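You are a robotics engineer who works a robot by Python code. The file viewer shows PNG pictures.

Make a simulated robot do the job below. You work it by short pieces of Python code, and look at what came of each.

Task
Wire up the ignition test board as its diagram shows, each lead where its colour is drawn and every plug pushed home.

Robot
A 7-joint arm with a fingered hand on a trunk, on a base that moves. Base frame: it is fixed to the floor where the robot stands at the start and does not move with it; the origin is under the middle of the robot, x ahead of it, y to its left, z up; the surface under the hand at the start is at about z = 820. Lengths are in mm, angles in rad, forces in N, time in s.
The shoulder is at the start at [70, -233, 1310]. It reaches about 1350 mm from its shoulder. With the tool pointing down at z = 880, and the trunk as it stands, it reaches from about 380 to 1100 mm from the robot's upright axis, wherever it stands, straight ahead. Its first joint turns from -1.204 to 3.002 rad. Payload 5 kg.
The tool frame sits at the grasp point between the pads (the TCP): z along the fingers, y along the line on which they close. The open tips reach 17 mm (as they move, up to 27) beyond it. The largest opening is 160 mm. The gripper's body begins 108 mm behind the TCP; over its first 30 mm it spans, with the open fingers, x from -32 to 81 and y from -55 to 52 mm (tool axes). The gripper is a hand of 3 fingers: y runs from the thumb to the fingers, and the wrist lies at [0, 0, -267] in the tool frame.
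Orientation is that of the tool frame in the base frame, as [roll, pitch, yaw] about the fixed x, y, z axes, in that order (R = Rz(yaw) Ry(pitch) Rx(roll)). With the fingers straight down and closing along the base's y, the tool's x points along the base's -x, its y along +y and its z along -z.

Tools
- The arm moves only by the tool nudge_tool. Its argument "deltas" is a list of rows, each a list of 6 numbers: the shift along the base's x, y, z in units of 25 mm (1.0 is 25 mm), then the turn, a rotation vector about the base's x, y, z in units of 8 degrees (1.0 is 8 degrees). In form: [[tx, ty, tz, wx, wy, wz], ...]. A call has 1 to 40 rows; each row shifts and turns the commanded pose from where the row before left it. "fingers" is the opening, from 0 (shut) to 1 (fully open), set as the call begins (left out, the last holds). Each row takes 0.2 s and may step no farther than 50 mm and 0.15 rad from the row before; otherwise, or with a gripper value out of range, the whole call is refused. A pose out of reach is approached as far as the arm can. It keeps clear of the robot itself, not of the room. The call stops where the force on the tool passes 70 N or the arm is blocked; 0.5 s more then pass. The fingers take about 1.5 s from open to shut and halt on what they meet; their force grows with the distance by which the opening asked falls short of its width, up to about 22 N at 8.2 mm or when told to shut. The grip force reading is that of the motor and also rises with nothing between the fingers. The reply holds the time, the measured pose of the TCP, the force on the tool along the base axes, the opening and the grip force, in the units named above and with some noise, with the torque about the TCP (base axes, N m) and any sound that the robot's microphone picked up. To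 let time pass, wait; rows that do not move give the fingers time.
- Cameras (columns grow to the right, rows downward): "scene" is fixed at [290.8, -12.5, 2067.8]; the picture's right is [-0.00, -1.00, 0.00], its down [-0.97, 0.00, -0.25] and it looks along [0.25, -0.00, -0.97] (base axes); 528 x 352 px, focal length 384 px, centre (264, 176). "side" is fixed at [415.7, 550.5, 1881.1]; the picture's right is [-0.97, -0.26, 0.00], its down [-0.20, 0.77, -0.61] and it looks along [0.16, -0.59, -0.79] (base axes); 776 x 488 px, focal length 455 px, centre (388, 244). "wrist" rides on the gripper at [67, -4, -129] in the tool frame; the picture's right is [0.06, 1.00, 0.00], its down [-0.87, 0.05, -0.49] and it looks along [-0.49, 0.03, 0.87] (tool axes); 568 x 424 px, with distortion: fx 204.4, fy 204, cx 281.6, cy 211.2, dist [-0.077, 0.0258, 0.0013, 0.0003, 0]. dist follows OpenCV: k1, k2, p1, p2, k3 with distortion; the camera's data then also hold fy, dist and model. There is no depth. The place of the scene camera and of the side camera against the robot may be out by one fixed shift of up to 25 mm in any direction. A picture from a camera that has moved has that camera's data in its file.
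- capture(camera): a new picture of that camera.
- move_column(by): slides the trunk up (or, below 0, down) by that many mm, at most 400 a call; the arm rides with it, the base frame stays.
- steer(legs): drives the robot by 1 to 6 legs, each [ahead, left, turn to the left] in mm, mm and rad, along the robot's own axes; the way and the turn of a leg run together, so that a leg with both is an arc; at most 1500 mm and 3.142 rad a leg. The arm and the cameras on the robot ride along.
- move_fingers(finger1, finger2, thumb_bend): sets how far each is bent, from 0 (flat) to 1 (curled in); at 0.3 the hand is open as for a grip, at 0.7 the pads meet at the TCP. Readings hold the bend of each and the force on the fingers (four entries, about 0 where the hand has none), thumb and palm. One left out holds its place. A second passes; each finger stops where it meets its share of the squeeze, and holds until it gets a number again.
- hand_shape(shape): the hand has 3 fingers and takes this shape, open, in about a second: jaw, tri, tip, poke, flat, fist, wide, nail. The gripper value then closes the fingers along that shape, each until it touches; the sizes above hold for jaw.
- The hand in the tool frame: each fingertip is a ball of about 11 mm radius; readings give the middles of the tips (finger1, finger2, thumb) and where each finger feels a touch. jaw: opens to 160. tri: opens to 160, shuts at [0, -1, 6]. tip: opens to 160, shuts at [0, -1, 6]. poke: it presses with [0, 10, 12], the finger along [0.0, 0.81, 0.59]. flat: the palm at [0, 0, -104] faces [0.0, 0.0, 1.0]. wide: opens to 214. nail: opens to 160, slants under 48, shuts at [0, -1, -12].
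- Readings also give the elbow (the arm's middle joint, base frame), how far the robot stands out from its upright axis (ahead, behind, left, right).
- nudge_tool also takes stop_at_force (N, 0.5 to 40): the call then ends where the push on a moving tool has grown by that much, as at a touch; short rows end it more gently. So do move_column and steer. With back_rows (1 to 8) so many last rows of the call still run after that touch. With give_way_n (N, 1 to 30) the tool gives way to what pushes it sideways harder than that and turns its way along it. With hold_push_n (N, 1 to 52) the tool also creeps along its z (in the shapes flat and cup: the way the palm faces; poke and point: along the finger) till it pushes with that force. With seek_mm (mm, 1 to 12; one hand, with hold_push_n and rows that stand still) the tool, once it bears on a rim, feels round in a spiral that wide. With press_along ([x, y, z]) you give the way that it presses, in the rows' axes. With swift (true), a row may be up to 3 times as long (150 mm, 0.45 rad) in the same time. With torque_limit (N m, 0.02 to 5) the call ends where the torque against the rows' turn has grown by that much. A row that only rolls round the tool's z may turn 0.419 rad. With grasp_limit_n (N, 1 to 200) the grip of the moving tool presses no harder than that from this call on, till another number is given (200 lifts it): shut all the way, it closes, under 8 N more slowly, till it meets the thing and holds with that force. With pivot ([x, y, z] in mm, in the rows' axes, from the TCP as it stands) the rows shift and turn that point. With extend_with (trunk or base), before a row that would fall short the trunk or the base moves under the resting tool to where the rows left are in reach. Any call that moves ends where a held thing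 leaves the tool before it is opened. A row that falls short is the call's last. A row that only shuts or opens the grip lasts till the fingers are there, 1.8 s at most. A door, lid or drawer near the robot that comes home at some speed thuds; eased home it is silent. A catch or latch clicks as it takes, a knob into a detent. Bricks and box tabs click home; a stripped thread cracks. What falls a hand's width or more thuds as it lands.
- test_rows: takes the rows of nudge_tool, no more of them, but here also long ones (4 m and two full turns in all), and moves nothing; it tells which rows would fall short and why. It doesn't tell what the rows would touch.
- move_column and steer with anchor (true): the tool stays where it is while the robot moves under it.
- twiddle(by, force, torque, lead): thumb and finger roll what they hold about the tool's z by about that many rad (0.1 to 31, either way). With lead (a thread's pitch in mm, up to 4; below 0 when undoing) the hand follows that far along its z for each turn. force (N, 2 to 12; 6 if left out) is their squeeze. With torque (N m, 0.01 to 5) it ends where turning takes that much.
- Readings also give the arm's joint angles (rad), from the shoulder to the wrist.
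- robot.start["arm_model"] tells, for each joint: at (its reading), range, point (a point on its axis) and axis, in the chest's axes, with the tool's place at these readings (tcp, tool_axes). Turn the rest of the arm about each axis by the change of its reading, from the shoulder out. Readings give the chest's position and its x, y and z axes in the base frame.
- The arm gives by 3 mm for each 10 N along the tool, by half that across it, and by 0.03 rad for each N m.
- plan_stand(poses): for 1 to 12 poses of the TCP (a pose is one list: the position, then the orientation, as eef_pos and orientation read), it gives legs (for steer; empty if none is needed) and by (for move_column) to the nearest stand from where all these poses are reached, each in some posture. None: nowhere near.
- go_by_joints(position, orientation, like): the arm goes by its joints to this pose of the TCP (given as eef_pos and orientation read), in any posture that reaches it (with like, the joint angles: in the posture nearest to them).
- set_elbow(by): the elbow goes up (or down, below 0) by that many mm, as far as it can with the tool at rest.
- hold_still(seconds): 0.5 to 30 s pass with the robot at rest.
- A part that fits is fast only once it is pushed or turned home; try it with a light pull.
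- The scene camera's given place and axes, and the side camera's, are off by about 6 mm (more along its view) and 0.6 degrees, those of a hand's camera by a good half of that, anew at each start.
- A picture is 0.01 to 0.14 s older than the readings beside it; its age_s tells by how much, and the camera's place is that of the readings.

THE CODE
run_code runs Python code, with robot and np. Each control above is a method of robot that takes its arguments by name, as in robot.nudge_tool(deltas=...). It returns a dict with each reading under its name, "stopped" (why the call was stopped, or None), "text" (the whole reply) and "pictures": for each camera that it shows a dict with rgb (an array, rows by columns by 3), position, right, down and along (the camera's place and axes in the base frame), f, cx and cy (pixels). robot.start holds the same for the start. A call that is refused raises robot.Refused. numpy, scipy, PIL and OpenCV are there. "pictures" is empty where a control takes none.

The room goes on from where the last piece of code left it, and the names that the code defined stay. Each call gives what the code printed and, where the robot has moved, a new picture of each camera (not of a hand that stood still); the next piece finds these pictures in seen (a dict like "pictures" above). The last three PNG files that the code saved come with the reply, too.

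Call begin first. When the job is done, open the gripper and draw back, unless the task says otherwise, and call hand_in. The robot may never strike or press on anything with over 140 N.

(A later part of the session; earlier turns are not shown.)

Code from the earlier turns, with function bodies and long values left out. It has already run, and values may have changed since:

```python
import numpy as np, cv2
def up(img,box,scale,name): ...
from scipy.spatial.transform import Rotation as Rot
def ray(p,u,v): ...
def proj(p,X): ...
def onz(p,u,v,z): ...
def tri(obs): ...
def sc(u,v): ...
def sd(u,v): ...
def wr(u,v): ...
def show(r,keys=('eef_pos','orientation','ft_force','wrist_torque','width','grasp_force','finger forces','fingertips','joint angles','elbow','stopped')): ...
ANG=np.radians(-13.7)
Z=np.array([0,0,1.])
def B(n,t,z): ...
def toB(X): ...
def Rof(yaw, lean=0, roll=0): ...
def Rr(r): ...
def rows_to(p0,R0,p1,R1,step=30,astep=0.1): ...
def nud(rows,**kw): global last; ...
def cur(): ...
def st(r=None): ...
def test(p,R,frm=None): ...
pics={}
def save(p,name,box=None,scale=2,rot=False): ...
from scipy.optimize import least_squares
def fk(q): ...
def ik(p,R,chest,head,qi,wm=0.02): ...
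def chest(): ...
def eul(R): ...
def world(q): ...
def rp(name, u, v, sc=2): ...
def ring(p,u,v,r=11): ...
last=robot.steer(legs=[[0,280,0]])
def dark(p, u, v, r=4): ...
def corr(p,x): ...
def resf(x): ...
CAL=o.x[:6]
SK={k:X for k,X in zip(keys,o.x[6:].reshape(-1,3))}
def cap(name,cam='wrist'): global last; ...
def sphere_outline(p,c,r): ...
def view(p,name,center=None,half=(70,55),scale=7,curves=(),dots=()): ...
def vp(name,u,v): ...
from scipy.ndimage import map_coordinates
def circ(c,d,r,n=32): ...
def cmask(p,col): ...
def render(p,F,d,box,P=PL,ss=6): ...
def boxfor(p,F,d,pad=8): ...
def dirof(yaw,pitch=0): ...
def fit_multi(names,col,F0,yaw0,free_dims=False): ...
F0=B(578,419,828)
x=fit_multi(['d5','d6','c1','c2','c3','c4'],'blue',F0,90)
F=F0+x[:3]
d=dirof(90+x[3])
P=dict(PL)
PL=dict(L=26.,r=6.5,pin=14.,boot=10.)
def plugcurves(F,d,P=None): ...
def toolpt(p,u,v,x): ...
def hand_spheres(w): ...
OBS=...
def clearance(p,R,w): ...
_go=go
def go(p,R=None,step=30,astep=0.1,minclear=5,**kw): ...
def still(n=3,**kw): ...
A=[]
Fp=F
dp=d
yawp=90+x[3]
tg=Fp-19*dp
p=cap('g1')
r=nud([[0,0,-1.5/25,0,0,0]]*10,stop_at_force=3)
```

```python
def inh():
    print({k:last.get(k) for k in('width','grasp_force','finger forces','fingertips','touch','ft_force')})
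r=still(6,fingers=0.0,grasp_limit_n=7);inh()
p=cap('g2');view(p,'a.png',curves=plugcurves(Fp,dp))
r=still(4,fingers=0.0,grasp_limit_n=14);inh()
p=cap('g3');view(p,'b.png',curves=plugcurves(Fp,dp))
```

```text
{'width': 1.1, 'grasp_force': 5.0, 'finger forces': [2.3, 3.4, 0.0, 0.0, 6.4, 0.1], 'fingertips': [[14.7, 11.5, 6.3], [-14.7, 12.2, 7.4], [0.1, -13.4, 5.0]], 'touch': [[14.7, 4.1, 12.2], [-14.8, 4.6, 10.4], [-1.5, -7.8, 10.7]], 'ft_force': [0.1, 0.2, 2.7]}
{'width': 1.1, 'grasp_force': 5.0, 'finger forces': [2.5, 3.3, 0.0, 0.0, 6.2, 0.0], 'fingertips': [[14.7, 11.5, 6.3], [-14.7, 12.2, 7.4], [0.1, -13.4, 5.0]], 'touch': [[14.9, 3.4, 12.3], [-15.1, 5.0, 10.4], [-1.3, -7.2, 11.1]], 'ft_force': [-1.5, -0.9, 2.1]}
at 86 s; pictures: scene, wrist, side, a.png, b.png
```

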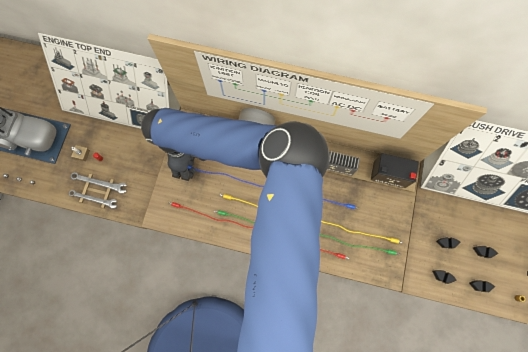

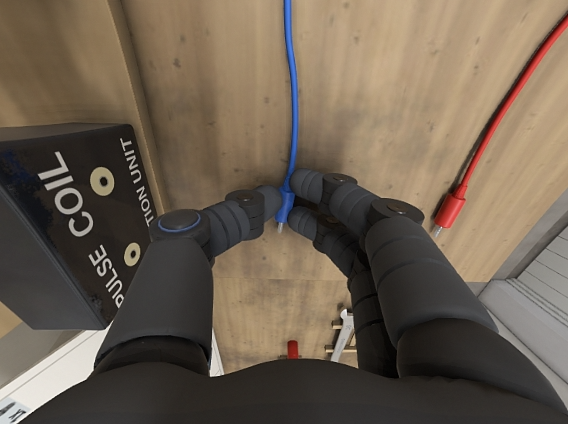

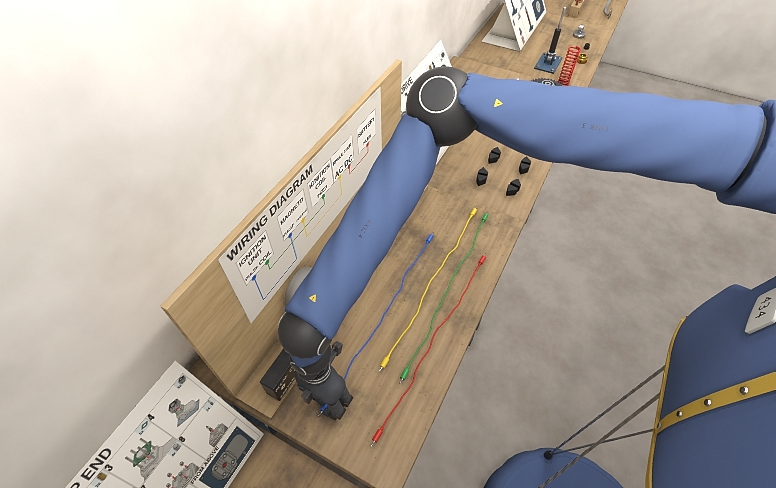

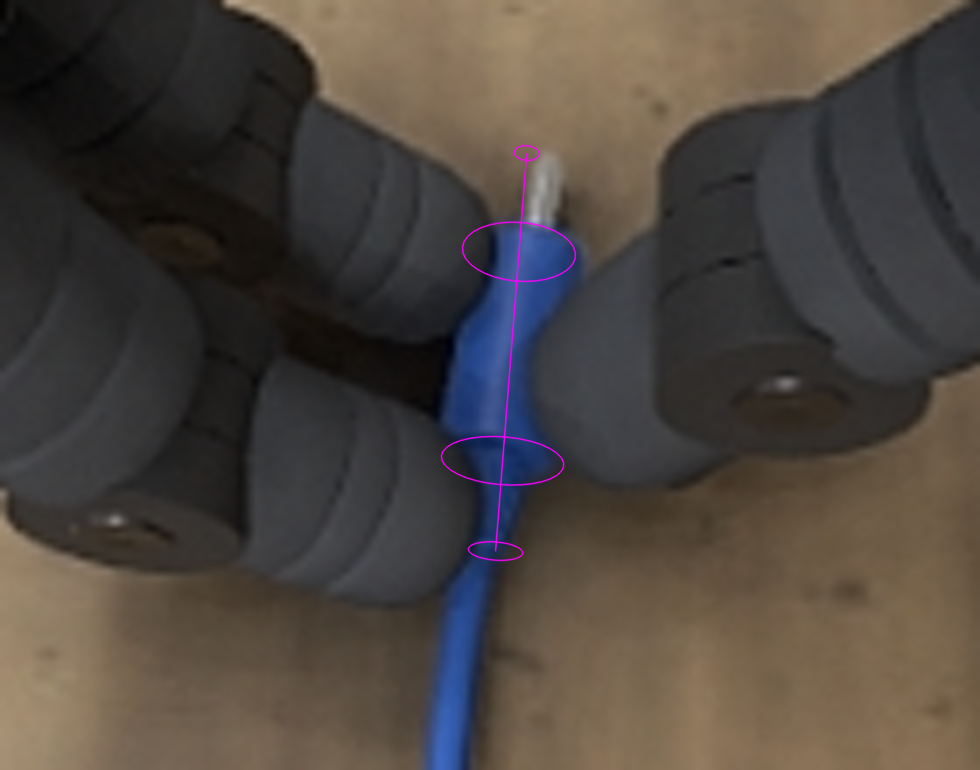

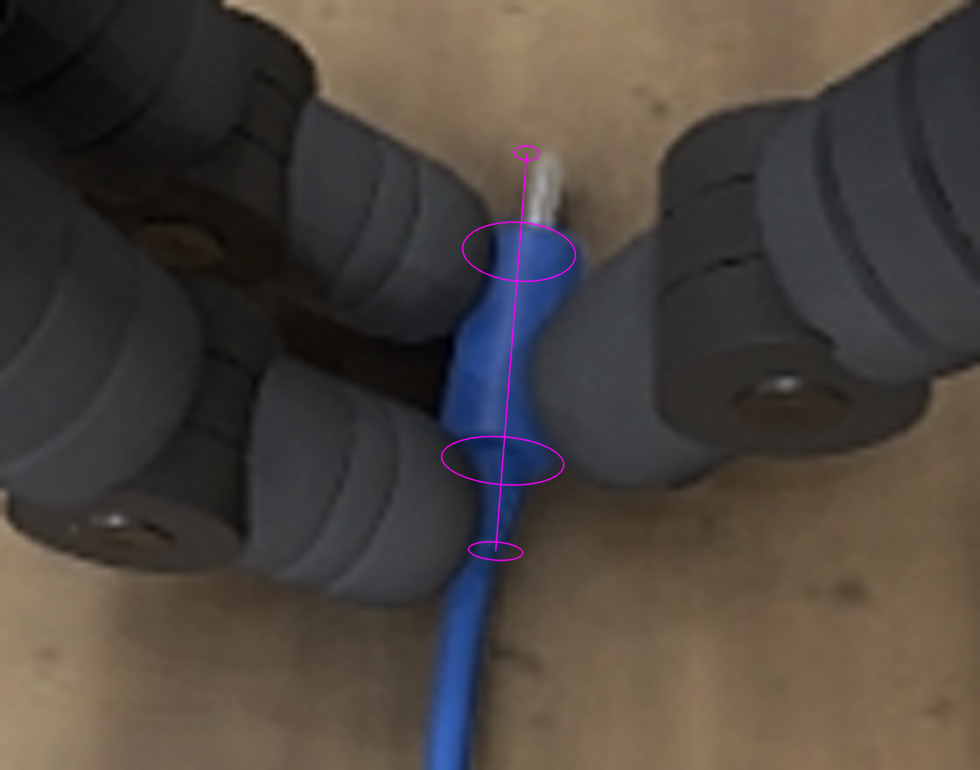

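```python
r=still(5,fingers=0.2);inh()
go(cur()[0]+B(-30,0,110),step=20);st()
last=robot.hand_shape(shape='nail')
still(8,fingers=0.16);inh()
def fit_table(p,col,F0,yaw0,z=827.8):
    F0=np.array(F0,float);F0[2]=z
    for it in range(2):
        b=boxfor(p,F0,dirof(yaw0),10);m=cmask(p,col)[b[1]:b[3],b[0]:b[2]]
        f=lambda x:(render(p,F0+np.r_[x[:2],0],dirof(yaw0+x[2]),b,PL)-m).ravel()
        def jac(x):
            return np.array([(f(x+e)-f(x-e))/0.8 for e in np.eye(3)*0.4]).T
        o=least_squares(f,np.zeros(3),jac,max_nfev=25)
        F0=F0+np.r_[o.x[:2],0];yaw0+=o.x[2]
    return F0,yaw0
go(B(574,398,850),Rof(88));still();st()
p=cap('g4');Fp,yawp=fit_table(p,'blue',Fp,88);dp=dirof(yawp);print(toB(Fp),yawp)
view(p,'a.png',curves=plugcurves(Fp,dp)+[sphere_outline(p,p['tcp']+p['R']@np.array(t),11) for t in p['tips']])
```

```text
{'width': 31.1, 'grasp_force': 0.2, 'finger forces': [0.3, 0.1, 0.1, 0.0, 0.1, 0.0], 'fingertips': [[15.0, 25.9, 6.2], [-15.0, 26.2, 5.8], [-0.4, -27.6, 4.6]], 'touch': None, 'ft_force': [-0.4, 0.3, -0.2]}
B [545.23 397.23 948.4 ] F [-0.03 -0.32 -0.3 ] w 31.7 g 0.2 ff [0.0, 0.0, 0.0, 0.1, 0.0, 0.1] q [1.691, -0.005, -2.145, 1.621, -0.991, 0.089, 0.066] elb [ 484.64   41.15 1540.3 ]
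{'width': 26.7, 'grasp_force': 0.1, 'finger forces': [0.0, 0.1, 0.0, 0.1, 0.1, 0.0], 'fingertips': [[14.9, 23.2, -12.7], [-14.9, 24.1, -12.0], [0.1, -25.4, -14.7]], 'touch': None, 'ft_force': [-0.4, -0.1, -1.0]}
B [574.26 400.19 848.7 ] F [-0.16 -0.03  0.01] w 26.7 g 0.0 ff [0.0, 0.0, 0.0, 0.1, 0.1, 0.0] q [1.546, -0.058, -2.229, 1.422, -0.918, 0.061, -0.031] elb [ 486.52   68.06 1473.3 ]
[579.54 418.85 827.8 ] 84.84003229979997
at 97 s; pictures: scene, wrist, side, a.png
```

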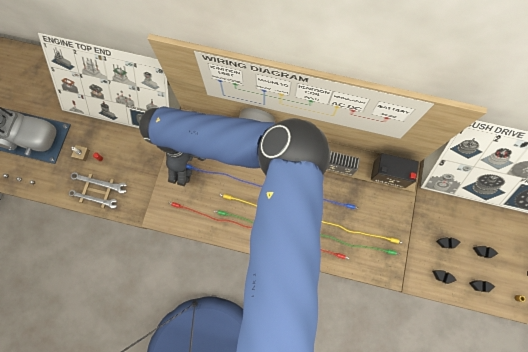

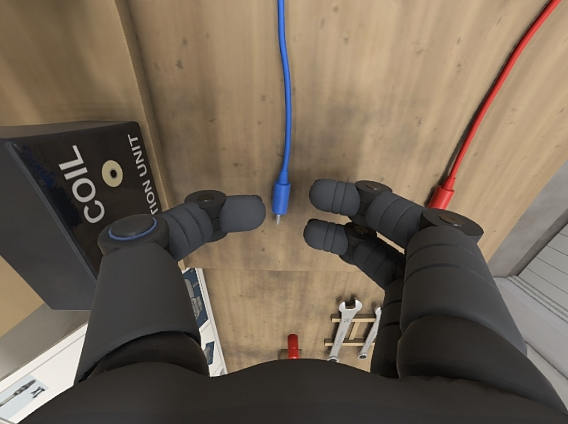

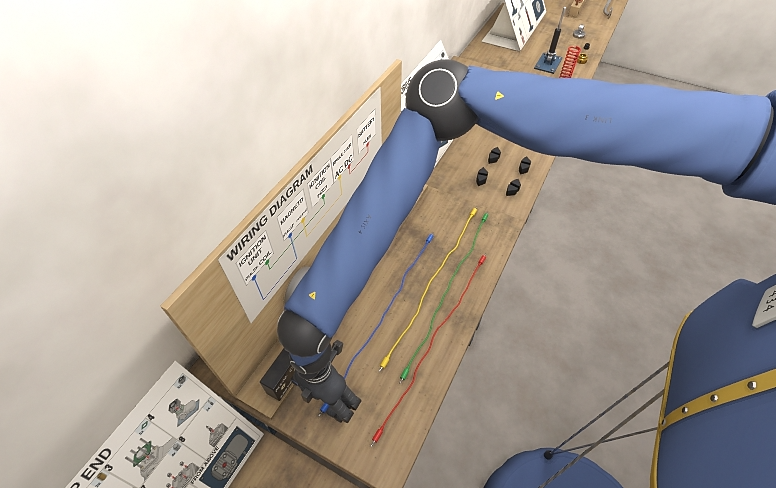

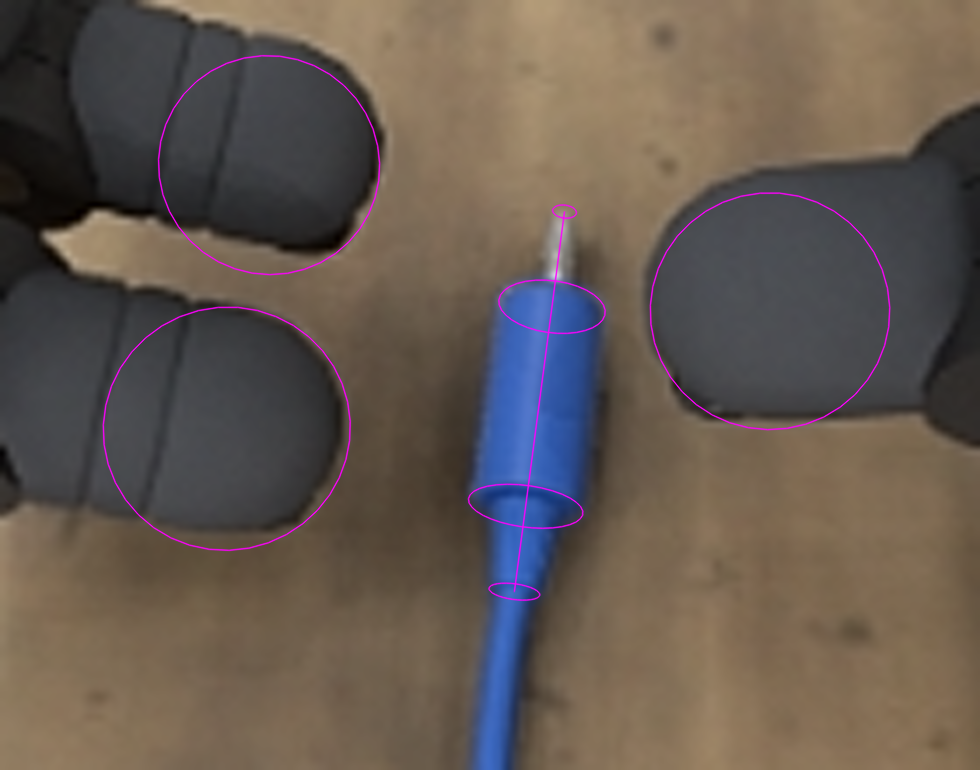

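```python
Ts=[];Rs=[]
for nm,p in pics.items():
    t_=p['R'].T@(p['position']-p['tcp']);R_=p['R'].T@np.stack([p['right'],p['down'],p['along']],1);Ts.append(t_);Rs.append(R_)
RTC=Rot.from_matrix(np.array(Rs)).mean().as_matrix();TTC=np.median(Ts,0)
for nm,t_,R_ in zip(pics,Ts,Rs): print(nm,t_-TTC,np.degrees(Rot.from_matrix(R_@RTC.T).as_rotvec()))
print(TTC)
for i in range(4):
    r=robot.hold_still(seconds=0.5);c=robot.capture(camera='wrist')['pictures']['wrist'];print(toB(r['eef_pos']),toB(c['position']),r['fingertips'])
last=r
```

```text
d1 [ 0.19 -0.01 -0.37] [-0.05  0.1  -0.01]
d2 [ 0.81  0.18 -0.39] [ 0.04 -0.06 -0.11]
d3 [-0.17  0.28  0.45] [ 0.09 -0.05  0.07]
d4 [0.01 0.52 0.11] [0.   0.07 0.05]
d5 [ 0.32 -0.04 -0.53] [-0.03 -0.19  0.09]
d6 [-1.03 -0.4   0.5 ] [-0.14 -0.07  0.01]
dia [-0.37  0.01 -1.24] [0.07 0.08 0.1 ]
c1 [-0.01  0.94  1.74] [ 0.05 -0.04  0.06]
c2 [-0.98  0.62 -0.09] [ 0.26 -0.05 -0.03]
c3 [ 0.43  1.3  -0.87] [-0.03  0.02 -0.15]
c4 [ 0.58 -0.39  0.09] [-0.11 -0.01  0.08]
c5 [ 0.58 -0.39  0.09] [-0.11 -0.01  0.08]
g1 [ 0.89  0.5  -0.57] [-0.01 -0.04 -0.14]
g2 [-0.43 -1.05  0.35] [-0.01  0.11  0.01]
g3 [-0.43 -1.05  0.35] [-0.01  0.11  0.01]
g4 [-0.45 -0.94 -1.17] [-0.    0.03 -0.13]
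[  66.34   -6.4  -129.48]
[574.28 400.09 848.8 ] [576.46 333.31 979.2 ] [[14.3, 23.3, -12.4], [-14.9, 24.1, -12.0], [0.1, -25.4, -14.7]]
[574.18 400.07 848.8 ] [576.46 333.31 979.2 ] [[14.3, 23.3, -12.4], [-14.9, 24.1, -12.0], [0.1, -25.4, -14.7]]
[574.28 400.09 848.8 ] [576.46 333.31 979.2 ] [[14.3, 23.3, -12.4], [-14.9, 24.1, -12.0], [0.1, -25.4, -14.7]]
[574.18 400.07 848.8 ] [576.46 333.31 979.2 ] [[14.3, 23.3, -12.4], [-14.9, 24.1, -12.0], [0.1, -25.4, -14.7]]
at 99 s; pictures: scene, wrist, side
```

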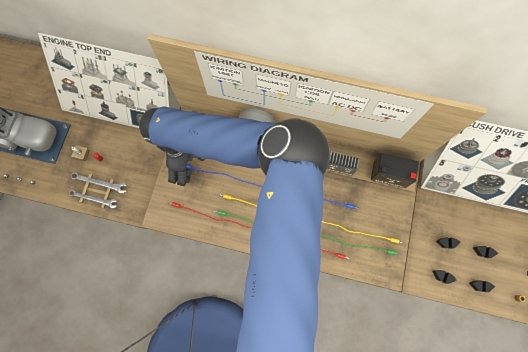

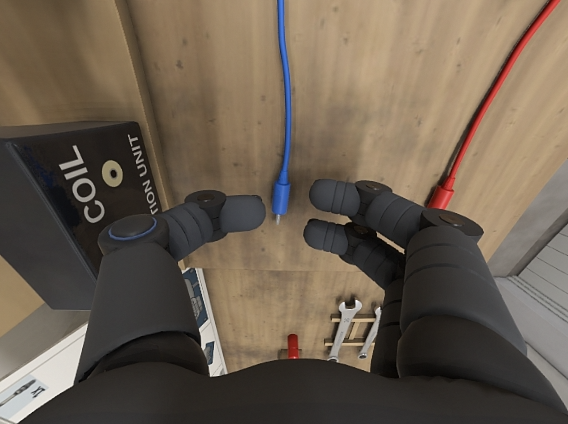

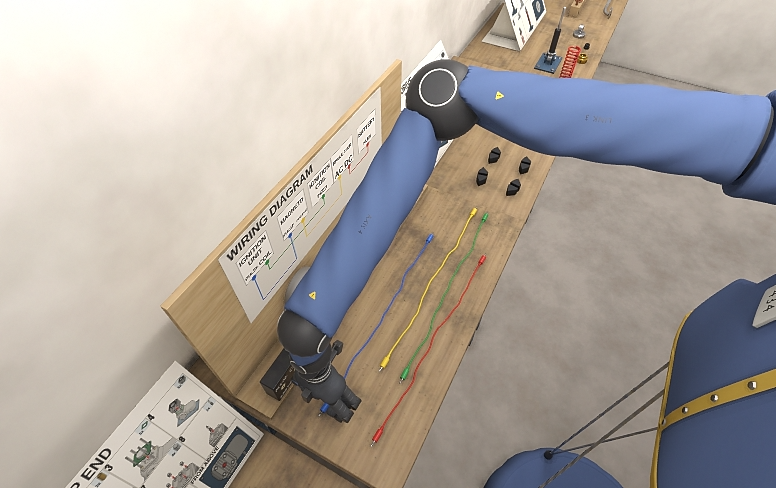

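```python
def toolcam(p):
    q=dict(p);q['position']=TTC.copy();q['right'],q['down'],q['along']=RTC.T;return q
def cap(name,cam='wrist'):
    rr=robot.capture(camera=cam);p=rr['pictures'][cam]
    p['tcp']=np.array(last['eef_pos']);p['R']=Rr(last);p['tips']=last['fingertips']
    if cam=='wrist':
        p=corr(p,CAL);Rc=np.stack([p['right'],p['down'],p['along']],1)
        Rm=Rot.from_matrix(np.array([Rc@RTC.T,p['R']])).mean().as_matrix()
        tcp=(p['tcp']+p['position']-Rm@TTC)/2
        p['tcp']=tcp;p['R']=Rm;p['position']=tcp+Rm@TTC;p['right'],p['down'],p['along']=(Rm@RTC).T
    pics[name]=p;return p
def hand_spheres(w):
    h=w/2+11;S=[]
    nail=last['shape']=='nail' and w<50
    for x,sg in((15,1),(-15,1),(0,-1)):
        if nail: S+=[(x,sg*h,-12,11.5),(x,sg*(h+25),-18,14),(x,sg*(min(h,30)+45),-56,16),(x,sg*60,-85,17),(x,sg*42,-120,20)]
        else: S+=[(x,sg*h,6,11.5),(x,sg*(h+15),-16,14),(x,sg*max(h+28,60) if w<100 else sg*(h+5),-55,17),(x,sg*max(56,h*0.7+25),-85,18),(x,sg*42,-120,20)]
    S+=[(0,0,-140,50),(67,-4,-135,30),(0,0,-200,45),(0,0,-267,55)]
    return np.array(S,float)
tg=Fp-19*dp;tg[2]=830
go(tg,Rof(yawp),step=6);st()
r=nud([[0,0,-1.5/25,0,0,0]]*12,stop_at_force=3);st();inh()
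p=cap('g5');view(p,'a.png',center=(288,215),curves=plugcurves(Fp,dp)+[sphere_outline(p,p['tcp']+p['R']@np.array(t),11) for t in p['tips']])
```

```text
B [579.47 399.09 831.3 ] F [ 0.    0.82 -0.7 ] w 26.7 g 0.0 ff [0.0, 0.0, 0.1, 0.0, 0.1, 0.0] q [1.515, -0.061, -2.231, 1.382, -0.918, 0.051, -0.005] elb [ 484.54   69.02 1450.3 ]
STOPPED: stopped in row 11: the force on the tool changed by as much as was asked; the commanded pose now lies on the row's line, as far along as the tool got
B [577.95 397.7  819.7 ] F [ 0.68 -0.66  1.3 ] w 26.7 g 0.1 ff [0.1, 0.0, 0.1, 0.0, 1.5, 0.0] q [1.496, -0.065, -2.236, 1.363, -0.909, 0.049, -0.019] elb [ 479.29   71.14 1445.3 ]
{'width': 26.7, 'grasp_force': 0.1, 'finger forces': [0.1, 0.0, 0.1, 0.0, 1.5, 0.0], 'fingertips': [[14.3, 23.3, -12.4], [-15.1, 22.6, -11.9], [-0.3, -25.1, -13.0]], 'touch': [None, None, [0.4, -24.9, -0.9]], 'ft_force': [0.5, -0.8, 1.3]}
at 103 s; pictures: scene, wrist, side, a.png
```

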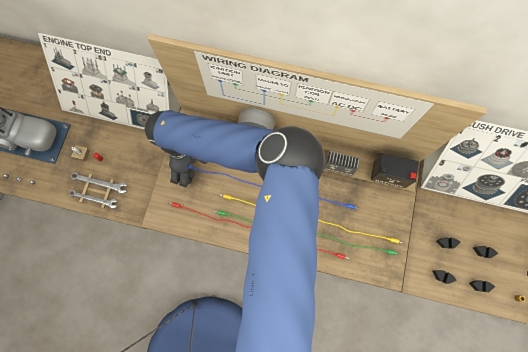

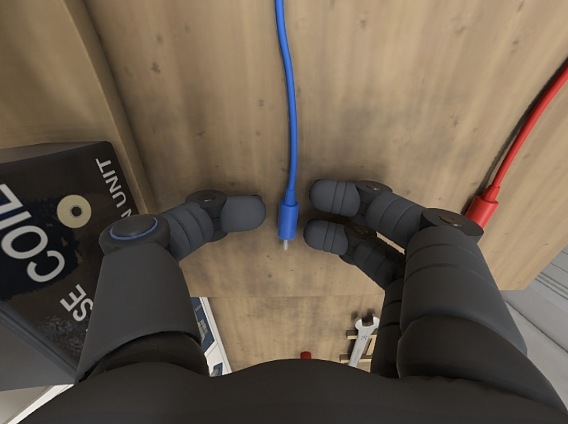

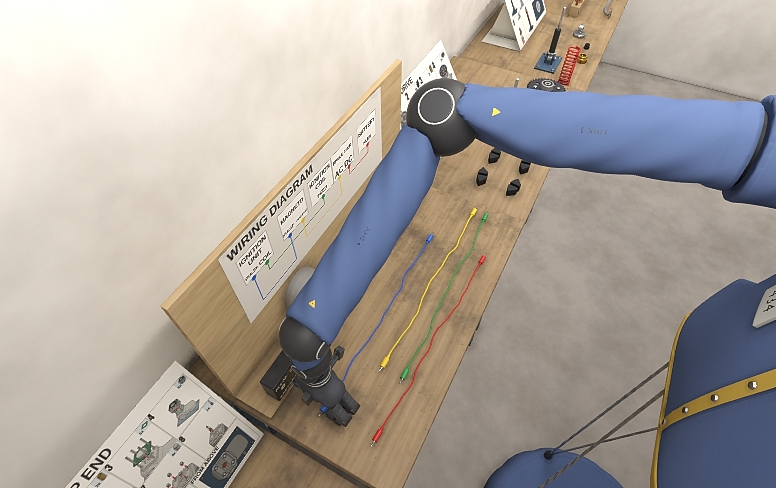

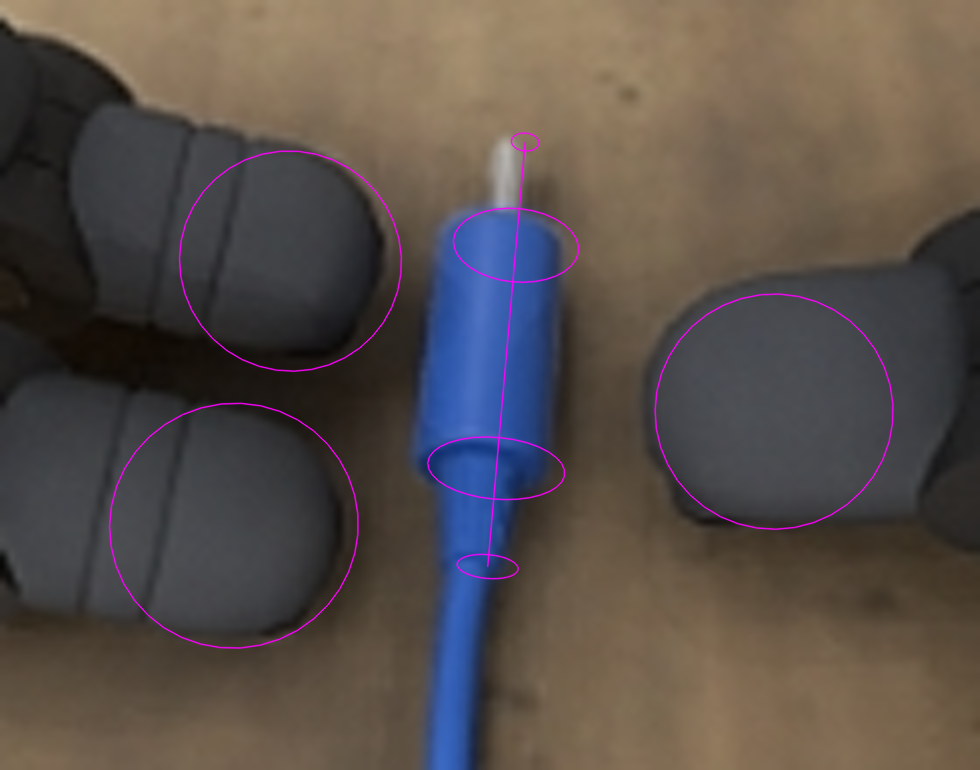

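```python
r=still(6,fingers=0.0,grasp_limit_n=6,hold_push_n=3);st();inh()
p=cap('g6');view(p,'a.png',center=(288,215),curves=plugcurves(Fp,dp))
r=nud([[0,0,5/25,0,0,0]]*4);st();inh()
p=cap('g7');view(p,'b.png',center=(288,215))
```

```text
B [579.88 399.09 818.4 ] F [-0.11 -0.16  2.48] w 6.3 g 5.8 ff [1.9, 3.6, 0.1, 0.1, 6.4, 0.0] q [1.496, -0.065, -2.236, 1.36, -0.909, 0.051, -0.021] elb [ 482.41   73.54 1439.2 ]
{'width': 6.3, 'grasp_force': 5.8, 'finger forces': [1.9, 3.6, 0.1, 0.1, 6.4, 0.0], 'fingertips': [[14.9, 10.4, -11.4], [-14.7, 14.2, -12.2], [-0.1, -15.6, -12.9]], 'touch': [[14.2, 2.5, -9.1], [-14.4, 5.2, -9.7], [0.2, -6.4, -8.9]], 'ft_force': [0.5, 0.1, 3.0]}
B [579.67 396.98 838.  ] F [0.51 0.02 1.4 ] w 6.4 g 6.2 ff [1.6, 2.6, 0.0, 0.0, 4.9, 0.0] q [1.518, -0.054, -2.22, 1.389, -0.925, 0.052, -0.01] elb [ 484.62   66.16 1454.  ]
{'width': 6.4, 'grasp_force': 6.2, 'finger forces': [1.6, 2.6, 0.0, 0.0, 4.9, 0.0], 'fingertips': [[14.9, 10.4, -11.4], [-14.7, 14.2, -12.2], [-0.1, -15.6, -12.9]], 'touch': [[14.4, 2.7, -9.4], [-15.7, 5.7, -10.1], [0.5, -5.7, -9.4]], 'ft_force': [0.5, -0.1, 1.4]}
at 107 s; pictures: scene, wrist, side, a.png, b.png
```

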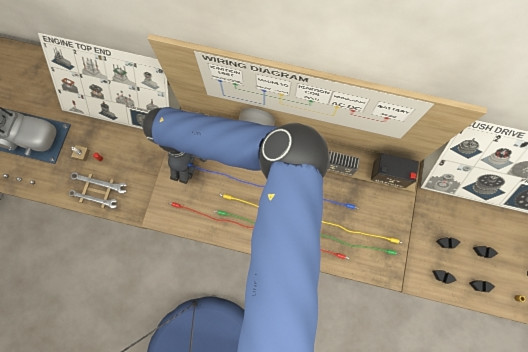

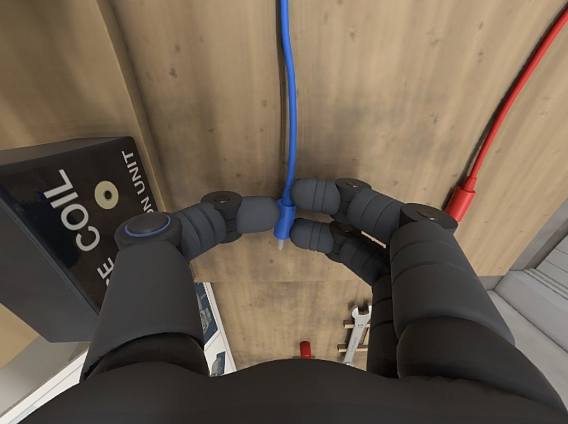

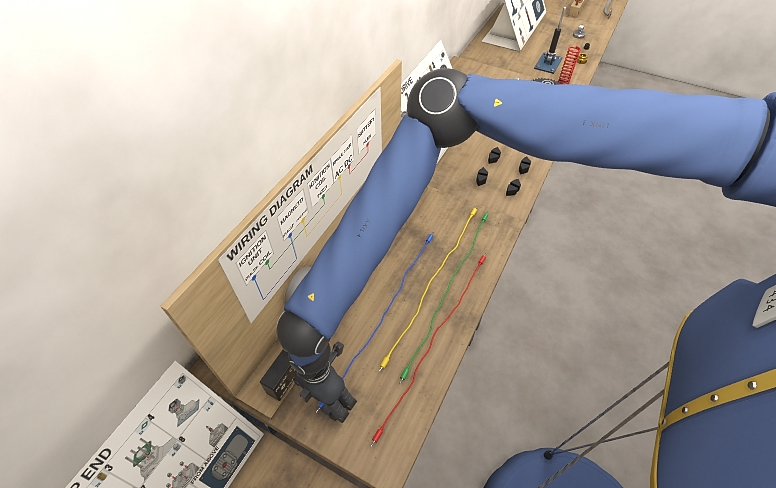

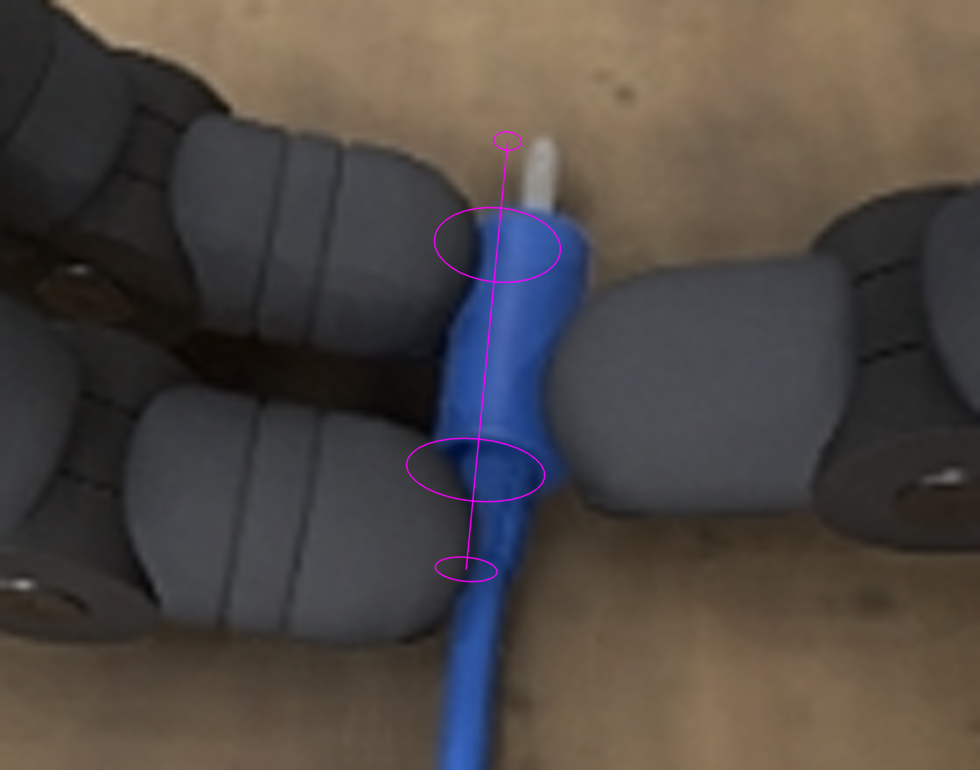

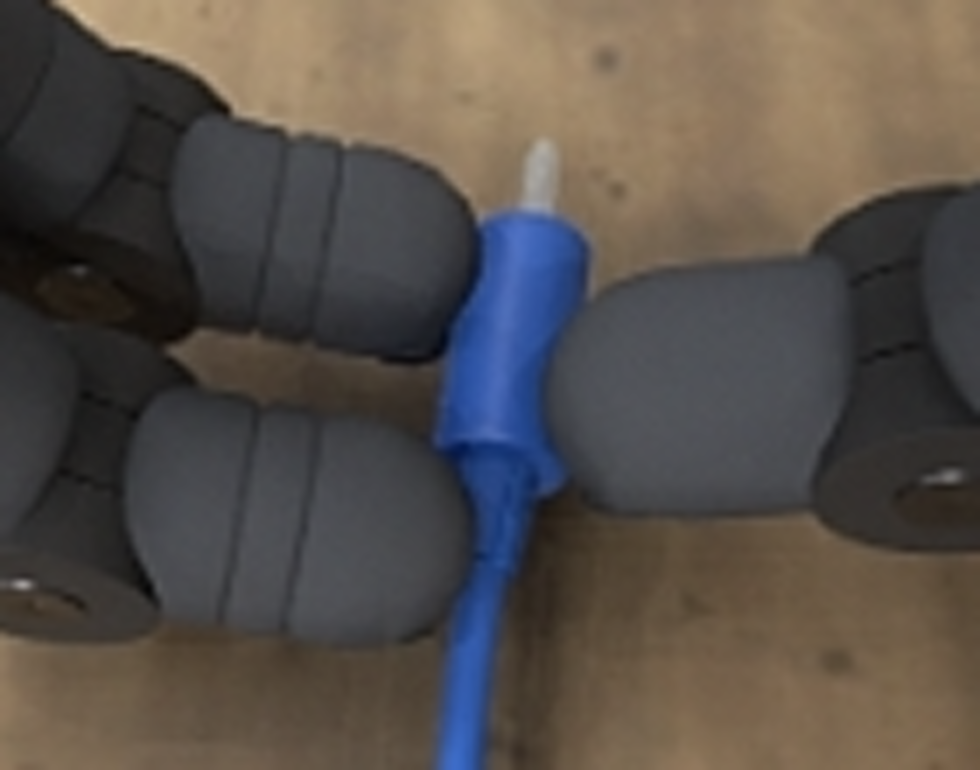

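```python
def fit_hand(p,col,F0=(-20,-0.5,-8.5),yaw0=0,zc=-8.5,sig_z=1.0,sig_p=4.):
    q=toolcam(p);F0=np.array(F0,float)
    def dd(yaw,pit):
        a,e=np.radians([yaw,pit]);return np.array([-np.cos(a)*np.cos(e),np.sin(a)*np.cos(e),-np.sin(e)])
    b=boxfor(q,F0,dd(yaw0,0),10);sl=(slice(b[1],b[3]),slice(b[0],b[2]))
    im=p['rgb'].astype(float)[sl];mx=im.max(2);sat=(mx-im.min(2))/(mx+1)
    m=cmask(p,col)[sl]
    # ignore pixels covered by the fingers
    occ=np.zeros((424,568),np.uint8)
    for t,sg,rr in zip(p['tips'],(1,1,-1),(10.8,10.8,12.3)):
        t=np.array(t,float);uv=proj(q,np.r_[sphere_outline(q,t,rr),sphere_outline(q,t+[0,sg*25,-5],rr+2)])
        cv2.fillConvexPoly(occ,cv2.convexHull(np.round(uv).astype(np.int32)),1)
    W=1.0-occ[sl]
    def f(x):
        F=F0+x[:3];d=dd(yaw0+x[3],x[4])
        return np.r_[((render(q,F,d,b,PL)-m)*W).ravel(),((F-20*d)[2]-zc)/sig_z,x[4]/sig_p]
    def jac(x): return np.array([(f(x+e)-f(x-e))/0.6 for e in np.eye(5)*0.3]).T
    o=least_squares(f,np.zeros(5),jac,max_nfev=25);x=o.x
    return F0+x[:3],dd(yaw0+x[3],x[4]),(round(yaw0+x[3],1),round(x[4],1))
r=still(6,fingers=0.0,grasp_limit_n=14);inh()
p=cap('g8');Fh,dh,ang=fit_hand(p,'blue');print(Fh,dh,ang,Fh+14*dh)
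q=toolcam(p);view(q,'a.png',center=(288,220),half=(45,35),scale=11,curves=plugcurves(Fh,dh))
```

```text
{'width': 4.2, 'grasp_force': 14.8, 'finger forces': [3.9, 5.9, 0.0, 0.0, 10.5, 0.0], 'fingertips': [[14.9, 10.4, -11.4], [-15.1, 13.5, -11.9], [0.0, -14.3, -13.7]], 'touch': [[14.0, 3.2, -8.0], [-14.8, 4.8, -9.7], [-1.3, -6.6, -9.9]], 'ft_force': [-0.8, -0.3, -0.8]}
[-20.34  -0.33  -8.59] [-1.   -0.04 -0.01] (np.float64(-2.5), np.float64(0.4)) [-34.33  -0.94  -8.68]
at 112 s; pictures: scene, wrist, side, a.png
```

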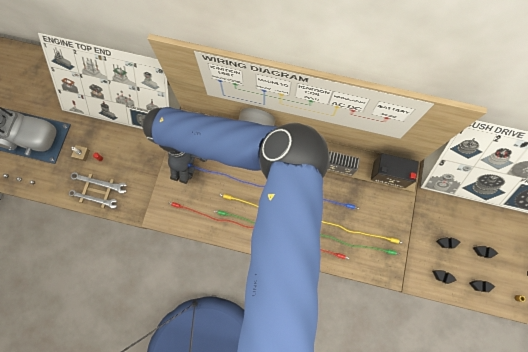

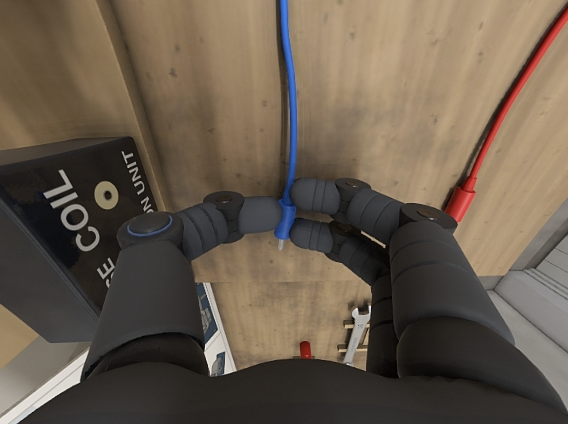

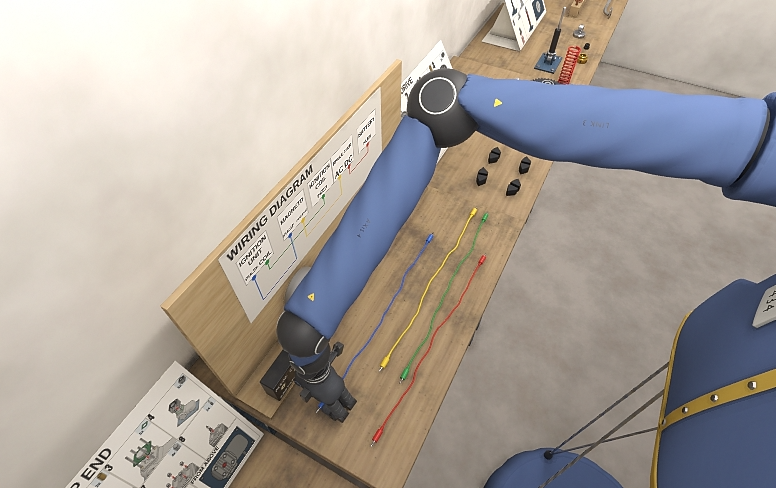

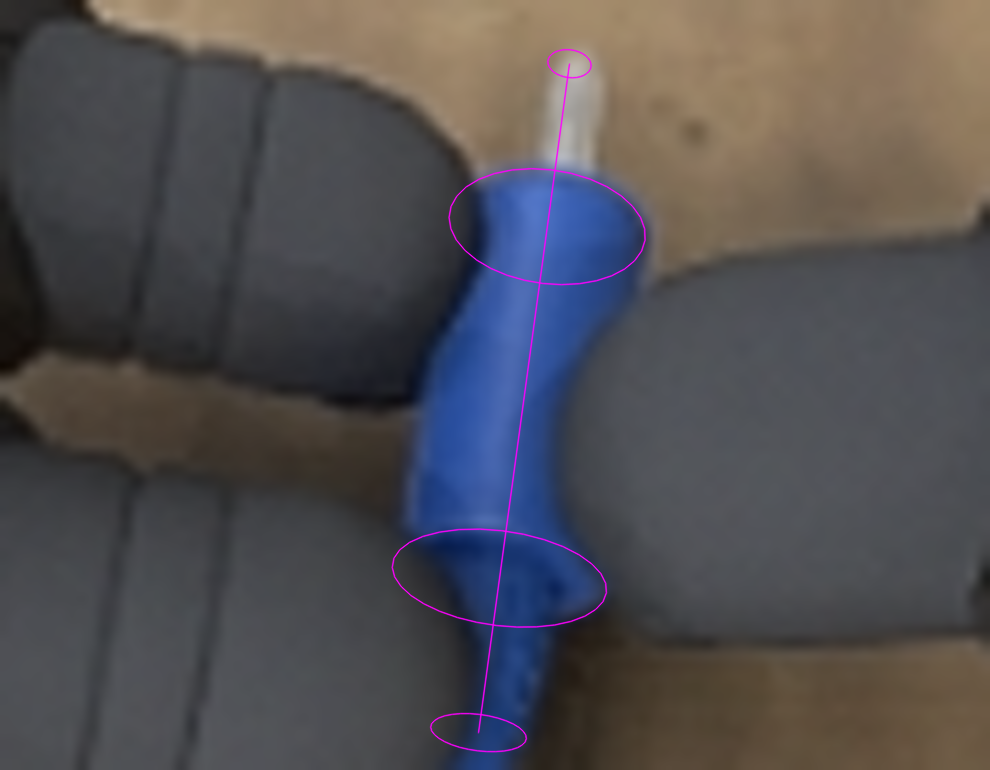

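```python
FN=dirof(-0.3)
def Rins(dh,roll=0):
    # tool orientation that lays the held plug's axis on the face normal
    R=Rof(-0.3,0,roll);v=R@dh;ax=np.cross(v,FN);return Rot.from_rotvec(ax/np.linalg.norm(ax)*np.arcsin(np.linalg.norm(ax))).as_matrix()@R
def tcp_for(S,R,tip,off): return S-off*FN-R@tip
tip=Fh+14*dh+[0,-0.4,0]
go(B(565,398,870),step=10)
go(B(570,410,868),Rof(3),astep=0.08);st();inh()
R=Rins(dh)
go(tcp_for(SK['IPULSE'],R,tip,20),R,step=12);still();st()
p=cap('i1');Fh,dh,ang=fit_hand(p,'blue');print(Fh,dh,ang,Fh+14*dh)
def world_plug(p): return p['tcp']+p['R']@Fh,p['R']@dh
Fw,dw=world_plug(p);print('tip-socket',toB(Fw+14*dw-SK['IPULSE']),toB(dw))
view(p,'a.png',center=(288,230),half=(55,45),scale=9,curves=plugcurves(Fw,dw)+[circ(SK['IPULSE'],FN,7),circ(SK['COIL'],FN,7)],dots=[SK['IPULSE']])
```

```text
B [573.03 409.88 869.7 ] F [ 0.44 -0.1  -0.3 ] w 4.3 g 13.7 ff [3.8, 5.9, 0.1, 0.0, 10.2, 0.1] q [1.4, 0.026, -1.929, 1.391, -1.183, -0.106, 1.319] elb [ 476.4    25.56 1397.3 ]
{'width': 4.3, 'grasp_force': 13.7, 'finger forces': [3.8, 5.9, 0.1, 0.0, 10.2, 0.1], 'fingertips': [[14.9, 10.4, -11.4], [-15.1, 13.5, -11.9], [0.0, -14.3, -13.7]], 'touch': [[13.7, 3.2, -8.0], [-15.0, 5.7, -10.1], [-1.7, -5.9, -9.9]], 'ft_force': [0.4, -0.2, -0.3]}
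B [620.21 423.23 860.6 ] F [-0.31  0.06 -0.13] w 4.3 g 13.7 ff [4.8, 5.7, 0.1, 0.0, 9.9, 0.1] q [1.396, -0.03, -1.944, 1.225, -1.166, -0.042, 1.229] elb [ 476.01   58.81 1395.4 ]
[-20.94  -0.42  -7.77] [-1.   -0.04  0.02] (np.float64(-2.3), np.float64(-1.2)) [-34.93  -0.98  -7.48]
tip-socket [-20.08   0.69  -2.66] [ 1.    0.   -0.03]
at 119 s; pictures: scene, wrist, side, a.png
```

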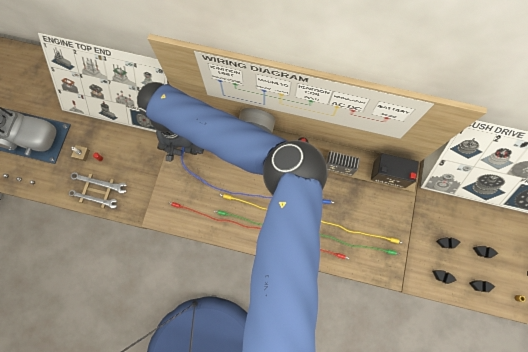

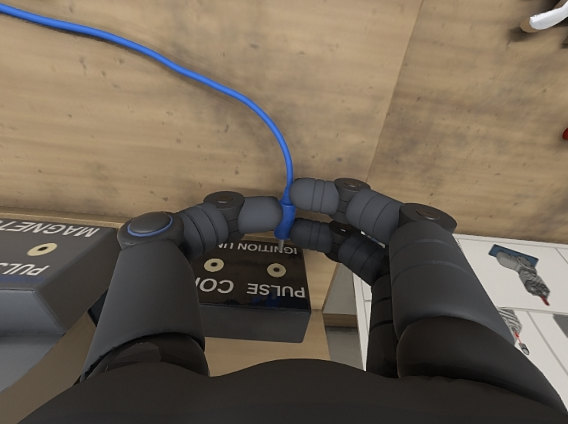

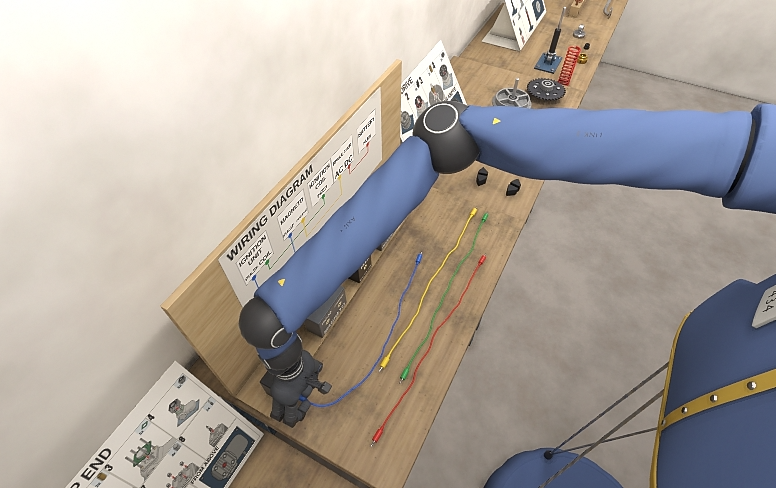

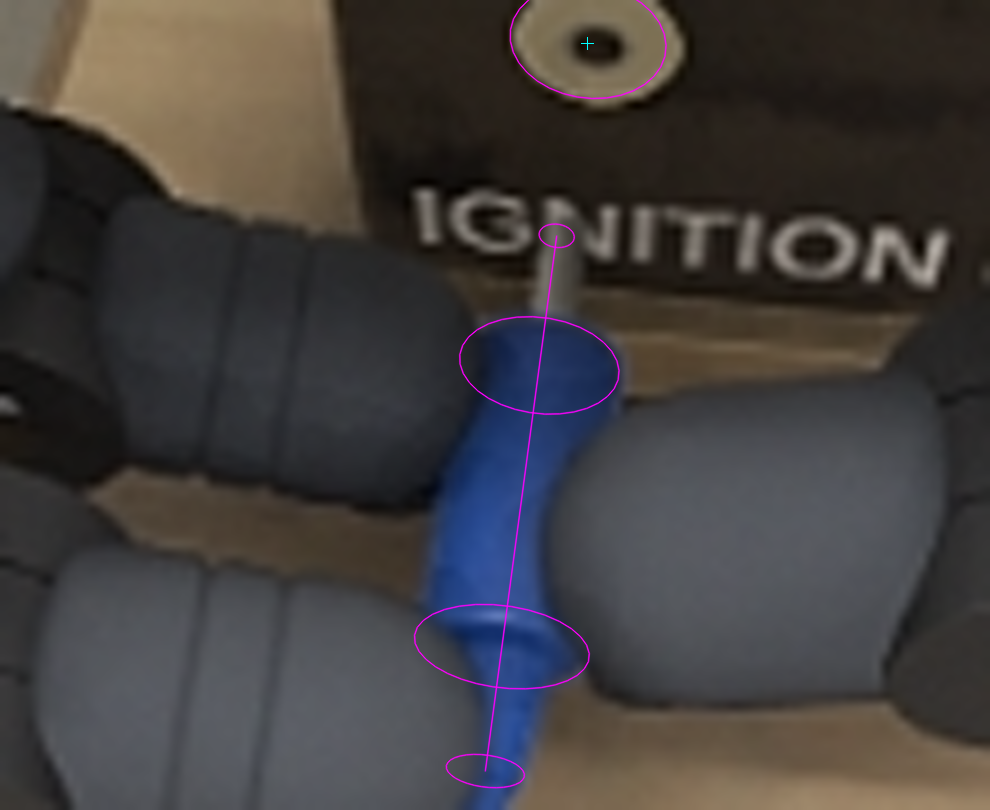

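```python
def sock(p,k):
    S=SK[k];u,v=proj(p,S)[0]
    for it in range(2):
        # fit the ring's outer edge in the face plane
        th=np.linspace(0,2*np.pi,48,endpoint=False);a=np.cross(Z,FN);rs=np.arange(4.0,11.01,0.2)
        dirs=np.outer(np.cos(th),a)+np.outer(np.sin(th),Z)
        uv=proj(p,(S+dirs[:,None,:]*rs[None,:,None]).reshape(-1,3))
        g=p['rgb'].astype(float)[...,:2].mean(2)
        prof=map_coordinates(g,[uv[:,1],uv[:,0]],order=3).reshape(48,-1)
        gr=-np.gradient(prof,axis=1);i=gr.argmax(1);w=gr.max(1)
        P2=np.stack([np.cos(th),np.sin(th)],1)*rs[i][:,None]
        ok=w>0.45*np.percentile(w,75)
        o=least_squares(lambda x:np.linalg.norm(P2[ok]-x[:2],axis=1)-x[2],[0,0,7.4],loss='cauchy',f_scale=0.25)
        S=S+o.x[0]*a+o.x[1]*Z
    return S,round(o.x[2],2),int((abs(o.fun)<0.4).sum())
tip=np.array([-34.4,-1.3,-8.5])
def aim(k,off,name='i',n=1):
    p=cap(name);S,rr,nn=sock(p,k);e=S-off*FN-(p['tcp']+p['R']@tip)
    print('sock',toB(S),rr,nn,'move',toB(e));return p,S,e
def rel(e,step=5,**kw):
    n=max(1,int(np.ceil(np.linalg.norm(e)/step)));return nud([list(map(float,np.r_[e/n/25,0,0,0]))]*n,**kw)
p,S,e=aim('IPULSE',4);rel(e);still();st()
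p,S,e=aim('IPULSE',4)
view(p,'a.png',center=(288,235),half=(45,35),scale=11,curves=[circ(S,FN,7.4),np.array([S,S-40*FN])],dots=[S,p['tcp']+p['R']@tip])
```

```text
sock [675.91 421.64 870.88] 7.46 46 move [16.58 -1.19  1.6 ]
B [636.67 421.58 862.4 ] F [ 0.26  0.08 -0.1 ] w 4.3 g 14.2 ff [4.7, 5.6, 0.0, 0.0, 9.9, 0.0] q [1.398, -0.037, -1.944, 1.182, -1.166, -0.023, 1.197] elb [ 475.08   65.17 1395.8 ]
sock [675.92 422.78 870.5 ] 7.44 43 move [ 0.86  0.91 -0.52]
at 121 s; pictures: scene, wrist, side, a.png
```

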